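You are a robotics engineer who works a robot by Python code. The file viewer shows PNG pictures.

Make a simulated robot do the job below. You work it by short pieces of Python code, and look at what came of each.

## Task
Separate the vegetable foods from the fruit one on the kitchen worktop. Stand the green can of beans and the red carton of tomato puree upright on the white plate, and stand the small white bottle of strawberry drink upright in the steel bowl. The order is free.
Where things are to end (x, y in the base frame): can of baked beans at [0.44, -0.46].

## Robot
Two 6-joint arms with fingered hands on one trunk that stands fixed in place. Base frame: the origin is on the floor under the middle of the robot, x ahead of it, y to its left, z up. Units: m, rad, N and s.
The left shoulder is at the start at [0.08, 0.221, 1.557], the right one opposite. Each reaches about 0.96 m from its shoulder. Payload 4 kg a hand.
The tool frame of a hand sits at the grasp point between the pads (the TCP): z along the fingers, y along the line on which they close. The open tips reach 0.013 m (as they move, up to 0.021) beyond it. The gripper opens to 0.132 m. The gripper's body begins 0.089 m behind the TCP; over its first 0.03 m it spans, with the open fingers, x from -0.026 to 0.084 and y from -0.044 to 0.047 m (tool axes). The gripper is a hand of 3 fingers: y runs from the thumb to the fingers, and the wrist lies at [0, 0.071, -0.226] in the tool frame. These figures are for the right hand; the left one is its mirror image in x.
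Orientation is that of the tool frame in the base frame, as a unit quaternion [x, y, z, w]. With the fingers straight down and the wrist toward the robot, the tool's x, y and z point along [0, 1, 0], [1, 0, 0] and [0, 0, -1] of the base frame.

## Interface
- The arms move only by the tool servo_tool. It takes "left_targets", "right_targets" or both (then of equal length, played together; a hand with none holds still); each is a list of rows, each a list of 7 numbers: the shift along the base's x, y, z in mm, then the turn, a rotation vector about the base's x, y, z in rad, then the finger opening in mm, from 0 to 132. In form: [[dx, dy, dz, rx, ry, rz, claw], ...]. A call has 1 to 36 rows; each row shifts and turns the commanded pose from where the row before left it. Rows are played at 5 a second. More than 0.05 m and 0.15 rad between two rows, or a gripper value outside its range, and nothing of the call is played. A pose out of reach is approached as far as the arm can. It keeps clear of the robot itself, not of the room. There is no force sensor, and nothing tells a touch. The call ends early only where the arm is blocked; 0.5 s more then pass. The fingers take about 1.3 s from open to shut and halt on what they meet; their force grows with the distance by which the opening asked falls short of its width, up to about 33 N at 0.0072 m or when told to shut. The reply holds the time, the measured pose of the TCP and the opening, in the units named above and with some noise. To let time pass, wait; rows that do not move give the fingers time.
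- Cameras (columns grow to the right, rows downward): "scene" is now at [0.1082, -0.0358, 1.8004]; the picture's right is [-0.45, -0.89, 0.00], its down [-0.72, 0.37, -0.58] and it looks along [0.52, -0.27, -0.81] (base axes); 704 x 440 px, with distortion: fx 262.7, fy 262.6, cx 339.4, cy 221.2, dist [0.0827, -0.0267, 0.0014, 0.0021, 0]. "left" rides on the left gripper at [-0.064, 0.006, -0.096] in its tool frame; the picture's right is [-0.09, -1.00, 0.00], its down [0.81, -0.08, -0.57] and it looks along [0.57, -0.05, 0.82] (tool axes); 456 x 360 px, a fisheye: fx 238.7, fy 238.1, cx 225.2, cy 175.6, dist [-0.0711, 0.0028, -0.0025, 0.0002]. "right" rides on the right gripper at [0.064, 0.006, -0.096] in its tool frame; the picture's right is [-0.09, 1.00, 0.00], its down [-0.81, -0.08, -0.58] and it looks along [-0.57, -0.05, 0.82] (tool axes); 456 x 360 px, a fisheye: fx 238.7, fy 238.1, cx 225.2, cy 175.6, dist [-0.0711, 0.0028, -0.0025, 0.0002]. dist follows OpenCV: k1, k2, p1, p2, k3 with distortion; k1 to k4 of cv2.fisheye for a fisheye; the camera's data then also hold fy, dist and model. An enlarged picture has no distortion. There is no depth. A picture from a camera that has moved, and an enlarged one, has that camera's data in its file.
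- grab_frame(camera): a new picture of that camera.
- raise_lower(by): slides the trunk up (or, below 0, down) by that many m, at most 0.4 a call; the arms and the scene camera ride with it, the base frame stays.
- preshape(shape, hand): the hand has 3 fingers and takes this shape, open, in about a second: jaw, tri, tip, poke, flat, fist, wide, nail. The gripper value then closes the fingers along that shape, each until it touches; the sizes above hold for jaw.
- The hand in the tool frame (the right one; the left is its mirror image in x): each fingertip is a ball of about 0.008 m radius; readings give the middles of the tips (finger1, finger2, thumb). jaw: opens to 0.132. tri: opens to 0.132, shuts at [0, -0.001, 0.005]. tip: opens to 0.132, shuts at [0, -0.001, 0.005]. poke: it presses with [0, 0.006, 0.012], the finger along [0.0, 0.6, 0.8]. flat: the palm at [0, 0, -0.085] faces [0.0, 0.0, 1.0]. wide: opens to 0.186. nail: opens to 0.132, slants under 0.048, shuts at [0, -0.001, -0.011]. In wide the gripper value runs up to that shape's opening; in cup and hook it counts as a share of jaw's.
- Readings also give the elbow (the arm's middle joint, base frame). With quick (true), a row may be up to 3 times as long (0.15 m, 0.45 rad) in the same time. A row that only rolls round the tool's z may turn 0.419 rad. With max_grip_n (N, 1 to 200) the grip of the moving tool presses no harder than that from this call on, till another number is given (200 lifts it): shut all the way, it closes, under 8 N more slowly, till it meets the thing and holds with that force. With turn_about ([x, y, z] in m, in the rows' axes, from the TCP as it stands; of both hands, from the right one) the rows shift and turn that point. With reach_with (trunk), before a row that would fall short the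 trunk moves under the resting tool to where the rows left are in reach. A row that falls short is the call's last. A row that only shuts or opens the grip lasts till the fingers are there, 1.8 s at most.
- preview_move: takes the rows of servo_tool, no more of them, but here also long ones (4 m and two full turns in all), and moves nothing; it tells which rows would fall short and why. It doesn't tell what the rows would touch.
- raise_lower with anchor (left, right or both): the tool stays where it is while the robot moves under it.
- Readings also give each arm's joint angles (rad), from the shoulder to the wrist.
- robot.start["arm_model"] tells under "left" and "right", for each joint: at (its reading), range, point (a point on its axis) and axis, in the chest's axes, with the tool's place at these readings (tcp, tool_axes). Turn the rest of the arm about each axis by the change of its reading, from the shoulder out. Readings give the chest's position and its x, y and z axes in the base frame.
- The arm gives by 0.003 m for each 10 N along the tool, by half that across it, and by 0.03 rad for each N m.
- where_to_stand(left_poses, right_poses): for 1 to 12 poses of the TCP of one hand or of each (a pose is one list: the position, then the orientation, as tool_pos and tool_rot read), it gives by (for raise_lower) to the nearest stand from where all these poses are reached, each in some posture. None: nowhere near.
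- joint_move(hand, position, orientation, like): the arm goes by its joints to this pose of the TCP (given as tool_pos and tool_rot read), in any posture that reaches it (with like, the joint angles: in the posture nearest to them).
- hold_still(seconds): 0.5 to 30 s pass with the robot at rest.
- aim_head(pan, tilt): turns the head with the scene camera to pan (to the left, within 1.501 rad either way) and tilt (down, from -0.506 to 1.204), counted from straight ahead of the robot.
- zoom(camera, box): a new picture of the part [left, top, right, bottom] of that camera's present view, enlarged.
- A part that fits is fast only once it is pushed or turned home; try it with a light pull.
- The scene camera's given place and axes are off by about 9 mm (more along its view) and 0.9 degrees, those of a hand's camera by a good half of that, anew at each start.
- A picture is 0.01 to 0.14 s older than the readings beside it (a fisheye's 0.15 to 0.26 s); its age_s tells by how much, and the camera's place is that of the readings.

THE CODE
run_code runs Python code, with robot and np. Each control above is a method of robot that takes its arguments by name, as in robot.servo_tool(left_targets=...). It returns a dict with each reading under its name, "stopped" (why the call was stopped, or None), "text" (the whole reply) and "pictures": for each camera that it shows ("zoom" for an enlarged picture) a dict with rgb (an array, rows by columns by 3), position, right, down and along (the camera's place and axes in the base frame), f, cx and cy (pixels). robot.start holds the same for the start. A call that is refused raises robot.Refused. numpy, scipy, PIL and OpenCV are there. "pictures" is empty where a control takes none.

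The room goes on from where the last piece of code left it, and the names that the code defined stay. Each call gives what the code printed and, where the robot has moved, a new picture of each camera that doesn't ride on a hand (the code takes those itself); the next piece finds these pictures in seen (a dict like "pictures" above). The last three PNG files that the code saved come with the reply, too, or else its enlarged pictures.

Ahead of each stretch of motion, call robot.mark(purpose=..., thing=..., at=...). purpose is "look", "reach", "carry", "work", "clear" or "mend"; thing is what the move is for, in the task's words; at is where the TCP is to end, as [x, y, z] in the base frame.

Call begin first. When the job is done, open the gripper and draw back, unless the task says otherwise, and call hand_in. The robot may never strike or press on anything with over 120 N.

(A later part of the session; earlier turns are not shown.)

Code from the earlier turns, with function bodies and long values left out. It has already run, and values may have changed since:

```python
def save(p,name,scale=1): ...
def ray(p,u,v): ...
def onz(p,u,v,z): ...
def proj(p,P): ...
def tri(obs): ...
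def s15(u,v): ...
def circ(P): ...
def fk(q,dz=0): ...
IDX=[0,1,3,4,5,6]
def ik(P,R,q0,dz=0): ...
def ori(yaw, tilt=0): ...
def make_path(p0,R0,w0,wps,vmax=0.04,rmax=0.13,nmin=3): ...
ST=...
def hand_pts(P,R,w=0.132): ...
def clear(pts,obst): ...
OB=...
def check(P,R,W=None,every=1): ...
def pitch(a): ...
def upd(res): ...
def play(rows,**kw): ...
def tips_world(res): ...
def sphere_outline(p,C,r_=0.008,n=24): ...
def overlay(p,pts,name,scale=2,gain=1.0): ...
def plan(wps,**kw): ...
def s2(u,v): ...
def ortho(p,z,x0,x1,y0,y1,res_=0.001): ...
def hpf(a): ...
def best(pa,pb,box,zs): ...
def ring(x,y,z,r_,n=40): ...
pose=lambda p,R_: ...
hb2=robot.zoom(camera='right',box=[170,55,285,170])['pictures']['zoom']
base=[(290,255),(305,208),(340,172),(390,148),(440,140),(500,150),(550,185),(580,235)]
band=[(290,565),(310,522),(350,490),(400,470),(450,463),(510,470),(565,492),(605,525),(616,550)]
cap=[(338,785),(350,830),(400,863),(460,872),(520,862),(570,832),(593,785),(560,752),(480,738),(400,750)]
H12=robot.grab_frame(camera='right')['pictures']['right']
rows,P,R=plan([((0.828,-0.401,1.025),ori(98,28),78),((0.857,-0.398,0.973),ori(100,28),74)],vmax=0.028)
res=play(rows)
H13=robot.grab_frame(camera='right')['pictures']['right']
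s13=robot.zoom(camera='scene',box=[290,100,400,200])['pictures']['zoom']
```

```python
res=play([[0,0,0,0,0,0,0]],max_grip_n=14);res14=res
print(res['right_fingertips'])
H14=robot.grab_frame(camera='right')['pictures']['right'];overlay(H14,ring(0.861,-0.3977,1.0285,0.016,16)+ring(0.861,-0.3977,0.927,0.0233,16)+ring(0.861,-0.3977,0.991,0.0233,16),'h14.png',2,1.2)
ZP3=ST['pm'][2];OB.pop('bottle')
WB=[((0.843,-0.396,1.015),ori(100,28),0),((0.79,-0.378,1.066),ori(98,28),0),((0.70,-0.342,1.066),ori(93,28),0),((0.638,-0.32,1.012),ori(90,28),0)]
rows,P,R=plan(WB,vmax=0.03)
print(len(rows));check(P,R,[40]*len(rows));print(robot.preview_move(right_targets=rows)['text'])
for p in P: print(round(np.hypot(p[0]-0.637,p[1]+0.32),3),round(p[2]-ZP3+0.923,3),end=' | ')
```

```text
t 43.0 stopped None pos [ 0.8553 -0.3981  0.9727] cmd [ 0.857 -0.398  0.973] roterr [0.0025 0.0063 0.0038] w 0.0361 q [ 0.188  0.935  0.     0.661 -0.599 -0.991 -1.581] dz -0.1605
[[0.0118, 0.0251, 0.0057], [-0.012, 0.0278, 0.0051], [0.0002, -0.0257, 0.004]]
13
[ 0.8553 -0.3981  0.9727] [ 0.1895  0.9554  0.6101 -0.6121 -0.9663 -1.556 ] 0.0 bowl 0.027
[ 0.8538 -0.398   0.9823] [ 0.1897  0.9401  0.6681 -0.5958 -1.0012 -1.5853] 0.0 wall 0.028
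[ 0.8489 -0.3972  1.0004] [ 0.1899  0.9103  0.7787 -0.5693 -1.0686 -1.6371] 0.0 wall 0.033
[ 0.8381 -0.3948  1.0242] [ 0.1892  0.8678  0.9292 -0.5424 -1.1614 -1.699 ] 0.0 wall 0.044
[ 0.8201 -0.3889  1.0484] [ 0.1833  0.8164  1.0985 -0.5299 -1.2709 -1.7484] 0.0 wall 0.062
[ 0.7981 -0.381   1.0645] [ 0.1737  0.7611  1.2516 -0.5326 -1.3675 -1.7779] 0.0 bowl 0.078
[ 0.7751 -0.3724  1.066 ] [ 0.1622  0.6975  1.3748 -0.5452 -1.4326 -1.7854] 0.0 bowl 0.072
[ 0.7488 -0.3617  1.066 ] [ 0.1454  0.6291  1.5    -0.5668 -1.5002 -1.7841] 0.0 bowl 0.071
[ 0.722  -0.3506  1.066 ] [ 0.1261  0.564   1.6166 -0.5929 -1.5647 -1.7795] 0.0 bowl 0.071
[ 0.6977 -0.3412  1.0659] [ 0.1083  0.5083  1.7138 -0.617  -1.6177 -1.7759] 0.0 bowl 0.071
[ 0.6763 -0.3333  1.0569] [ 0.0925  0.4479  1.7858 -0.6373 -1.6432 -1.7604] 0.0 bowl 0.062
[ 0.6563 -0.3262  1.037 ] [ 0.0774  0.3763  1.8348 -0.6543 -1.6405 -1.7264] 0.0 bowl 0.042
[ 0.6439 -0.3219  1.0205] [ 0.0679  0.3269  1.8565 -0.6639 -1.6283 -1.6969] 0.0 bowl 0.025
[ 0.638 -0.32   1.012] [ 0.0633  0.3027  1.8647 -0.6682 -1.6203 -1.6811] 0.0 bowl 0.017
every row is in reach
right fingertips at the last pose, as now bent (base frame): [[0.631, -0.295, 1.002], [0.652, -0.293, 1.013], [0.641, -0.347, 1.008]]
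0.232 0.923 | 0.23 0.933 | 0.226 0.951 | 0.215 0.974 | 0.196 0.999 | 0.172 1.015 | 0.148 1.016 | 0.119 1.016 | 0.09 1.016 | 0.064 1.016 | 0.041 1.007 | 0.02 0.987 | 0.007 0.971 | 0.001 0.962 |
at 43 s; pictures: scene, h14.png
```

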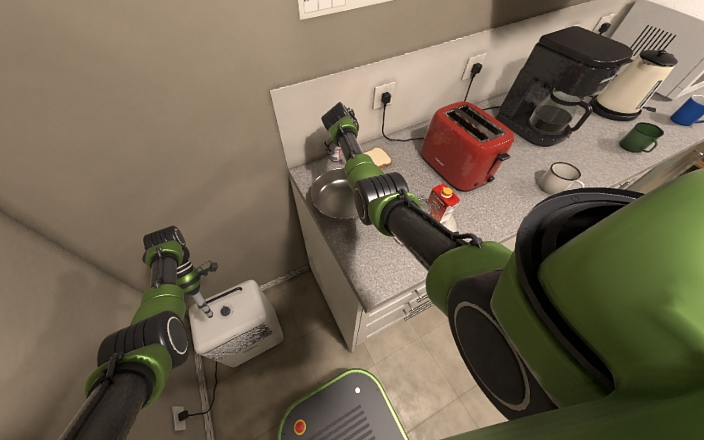

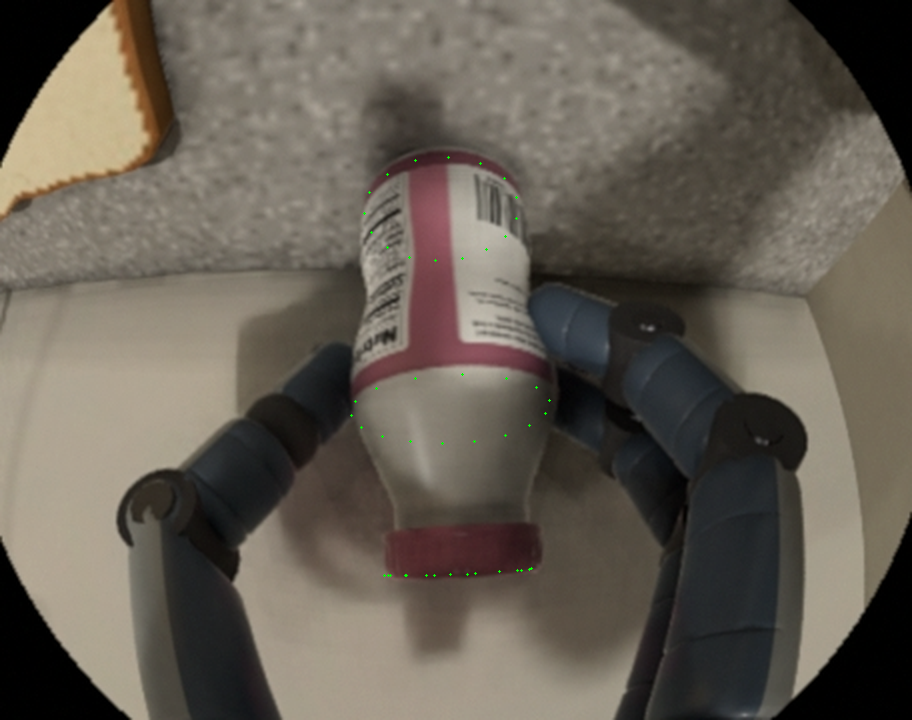

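```python
robot.mark(purpose='carry',thing='small white bottle of strawberry drink',at=[0.638,-0.32,ZP3+0.003])
WB[-1]=((0.638,-0.32,1.004),ori(90,28),0)
rows,P,R=plan(WB,vmax=0.03)
res=play(rows);res15=res;print(res['right_elbow'],res['right_fingertips'])
H15=robot.grab_frame(camera='right')['pictures']['right'];overlay(H15,ring(0.638,-0.32,0.983,0.115)+ring(0.638,-0.32,0.926,0.069),'h15.png',2,1.2)
s15_=robot.zoom(camera='scene',box=[295,150,475,310])['pictures']['zoom'];save(s15_,'s15.png',1.5)
```

```text
t 46.8 stopped None pos [ 0.6397 -0.3199  1.0025] cmd [ 0.638 -0.32   1.004] roterr [0.0053 0.0016 0.0034] w 0.0364 q [ 0.066  0.291  0.     1.861 -0.66  -1.606 -1.672] dz -0.1604
[0.2242, -0.2315, 1.0485] [[0.0118, 0.0251, 0.0057], [-0.012, 0.0278, 0.0051], [0.0002, -0.0257, 0.004]]
at 47 s; pictures: scene, h15.png, s15.png
```

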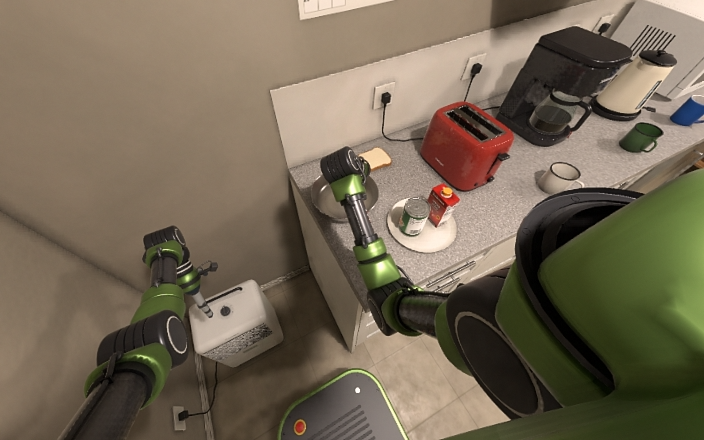

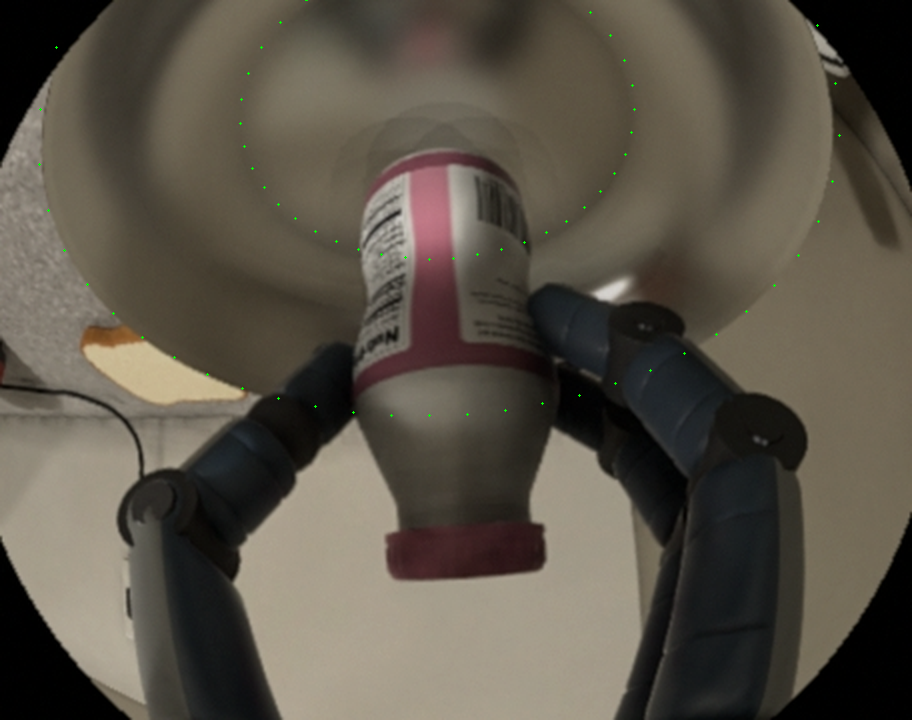

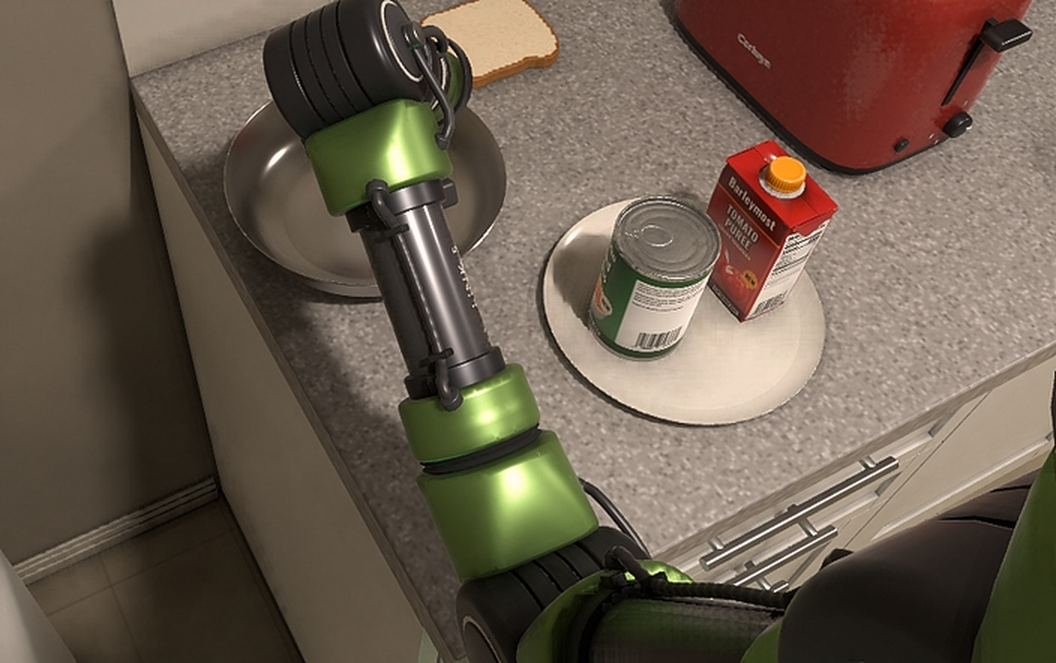

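```python
ST['p']=ST['pm'].copy()
d=(ZP3+0.0008-ST['pm'][2])*1000
rows=[[0,0,d*f,0,0,0,0] for f in (0.25,0.32,0.22,0.13,0.08)]
res=play(rows);res16=res;print(res['right_fingertips'])
H16=robot.grab_frame(camera='right')['pictures']['right'];overlay(H16,ring(0.638,-0.32,0.983,0.115)+ring(0.638,-0.32,0.926,0.069),'h16.png',2,1.2)
```

```text
t 48.3 stopped None pos [ 0.6402 -0.3218  0.9788] cmd [ 0.6397 -0.3199  0.9735] roterr [ 0.0034 -0.0042  0.0029] w 0.0364 q [ 0.068  0.262  0.     1.822 -0.658 -1.548 -1.632] dz -0.1606
[[0.012, 0.025, 0.0044], [-0.012, 0.0278, 0.0051], [0.0002, -0.0257, 0.004]]
at 48 s; pictures: scene, h16.png
```

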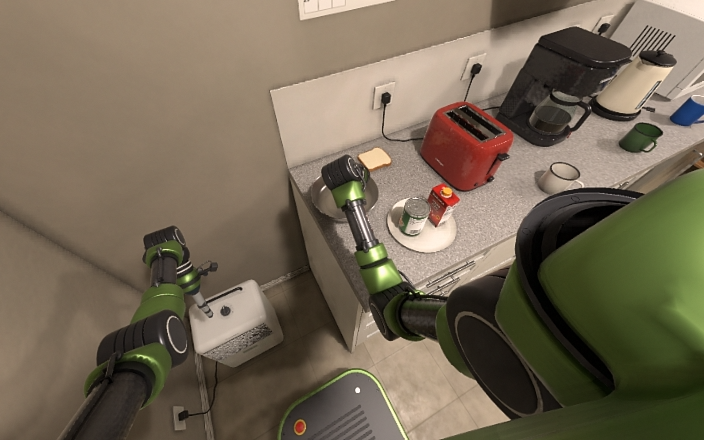

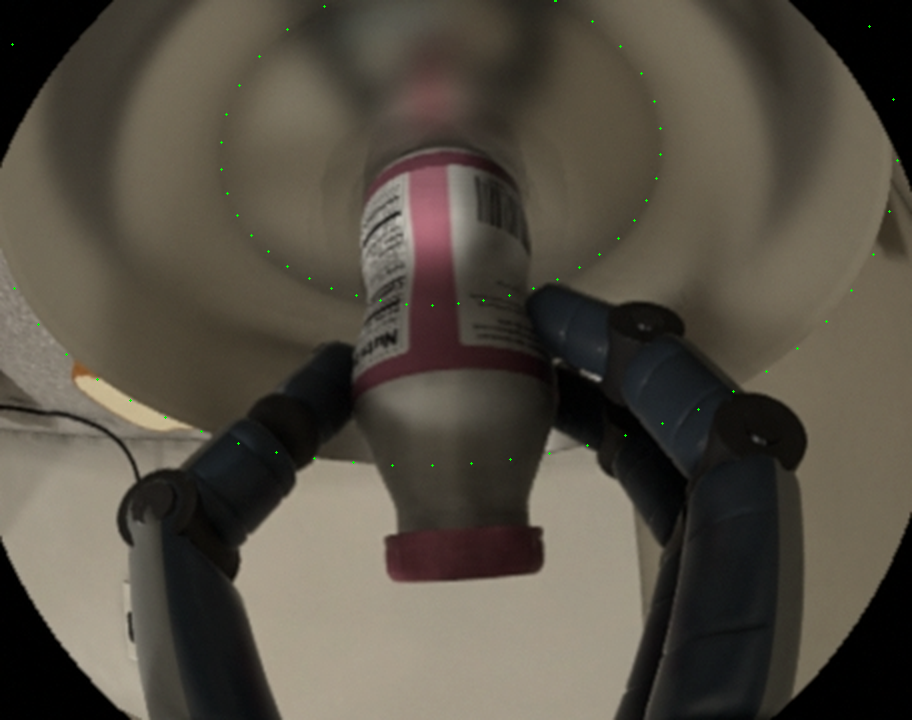

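```python
w_=ST['w'];ST['w']=85
WR=[((0.612,-0.322,1.045),ori(90,28),88),((0.585,-0.315,1.135),ori(90,36),100)]
rows,P,R=plan(WR,vmax=0.035);ST['w']=w_
check(P,R,[x[6] for x in rows]);q,e=ik(P[-1],R[-1],ST['q'],ST['dz']);print(fk(q,ST['dz'])[2][3])
pv=robot.preview_move(right_targets=[[0,0,0,0,0,0,85]]+rows)['text'];print(pv)
if pv.startswith('every row'):
    robot.mark(purpose='clear',thing='small white bottle of strawberry drink',at=[0.585,-0.315,1.135])
    res=play([[0,0,0,0,0,0,85]])
    rows,P,R=plan(WR,vmax=0.035)
    res=play(rows)
    H17=robot.grab_frame(camera='right')['pictures']['right'];overlay(H17,[],'h17.png',2,1.2)
    s17=robot.zoom(camera='scene',box=[295,140,475,290])['pictures']['zoom'];save(s17,'s17.png',1.5)
```

```text
[ 0.6402 -0.3218  0.9788] [ 0.067   0.2707  1.8049 -0.6656 -1.5463 -1.6268] 0.0 bowl -0.016
[ 0.6354 -0.3219  0.9888] [ 0.0679  0.2698  1.8381 -0.6649 -1.5712 -1.6474] 0.0 bowl -0.006
[ 0.6263 -0.322   1.0091] [ 0.0695  0.2719  1.9008 -0.6651 -1.6213 -1.6884] 0.0 bowl 0.014
[ 0.6139 -0.322   1.0399] [ 0.0716  0.286   1.9844 -0.6693 -1.697  -1.7504] 0.0 bowl 0.045
[ 0.6031 -0.3212  1.0711] [ 0.0721  0.3035  2.0647 -0.6762 -1.7615 -1.8018] 0.0 bowl 0.076
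[ 0.5933 -0.3186  1.1028] [ 0.0692  0.3106  2.1545 -0.6813 -1.7998 -1.8273] 0.0 bowl 0.107
[ 0.5876 -0.3163  1.1242] [ 0.0657  0.3144  2.2146 -0.684  -1.816  -1.8347] 0.0 can 0.128
[ 0.585 -0.315  1.135] [ 0.0635  0.317   2.2435 -0.6853 -1.8225 -1.8368] 0.0 can 0.135
[ 0.2335 -0.2304  1.0525]
every row is in reach
right fingertips at the last pose, as now bent (base frame): [[0.577, -0.289, 1.12], [0.597, -0.286, 1.134], [0.586, -0.34, 1.128]]
t 49.6 stopped None pos [ 0.6392 -0.32    0.9753] cmd [ 0.6402 -0.3218  0.9788] roterr [0.0053 0.0016 0.0034] w 0.0834 q [ 0.068  0.262  0.     1.819 -0.66  -1.546 -1.628] dz -0.1607
t 51.5 stopped None pos [ 0.5857 -0.3178  1.1354] cmd [ 0.585 -0.315  1.135] roterr [ 0.0032 -0.      0.0031] w 0.1007 q [ 0.072  0.318  0.     2.255 -0.675 -1.827 -1.847] dz -0.1607
at 52 s; pictures: scene, h17.png, s17.png
```

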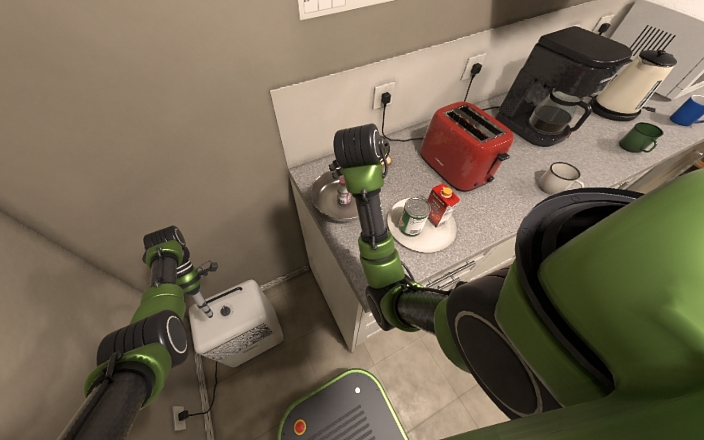

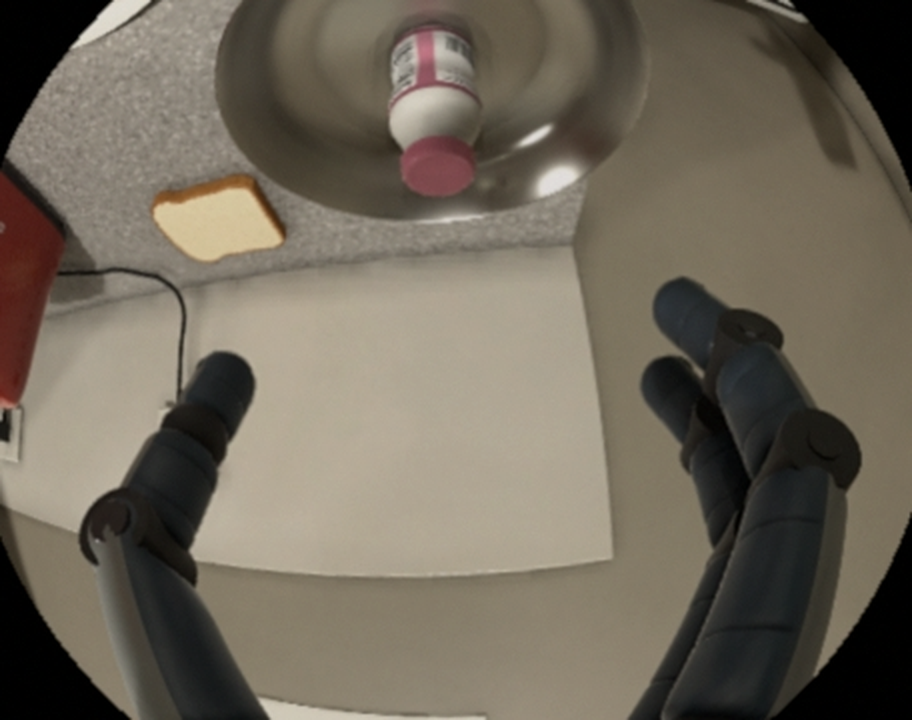

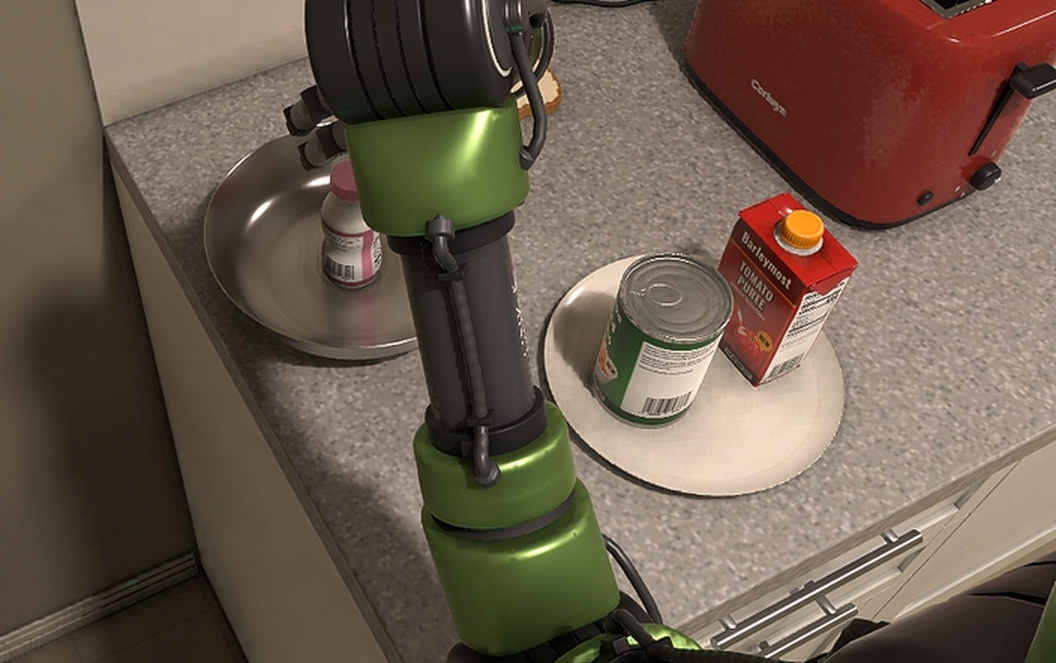

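```python
lidf=[(618,296),(628,270),(655,255),(685,255),(712,268),(730,292),(731,315),(715,336),(685,345),(650,338),(627,320)]
print('can lid',circ([onz(s17,*s15(*q),1.037) for q in lidf]))
print('plate',circ([onz(s17,*s15(*q),0.938) for q in [(544,350),(558,305),(595,272),(575,428),(640,480),(715,496),(790,478),(835,435),(845,395),(835,355)]]))
print('bowl',circ([onz(H17,*s2(*q),0.983) for q in [(238,3),(216,70),(230,135),(290,190),(370,216),(450,221),(540,202),(615,150),(648,75),(633,5)]]))
print('bottle cap',onz(H17,*s2(438,173),1.032))
```

```text
can lid (array([ 0.4357, -0.4585,  0.0382]), np.float64(0.001690776435377718))
plate (array([ 0.4316, -0.5001,  0.1085]), np.float64(0.001477113636964844))
bowl (array([ 0.6382, -0.3198,  0.1153]), np.float64(0.002460034215760451))
bottle cap [ 0.6434 -0.3205  1.032 ]
at 52 s; pictures: none, as the robot has not moved
```

Request:
hand_in()

```text
Handed in.
```

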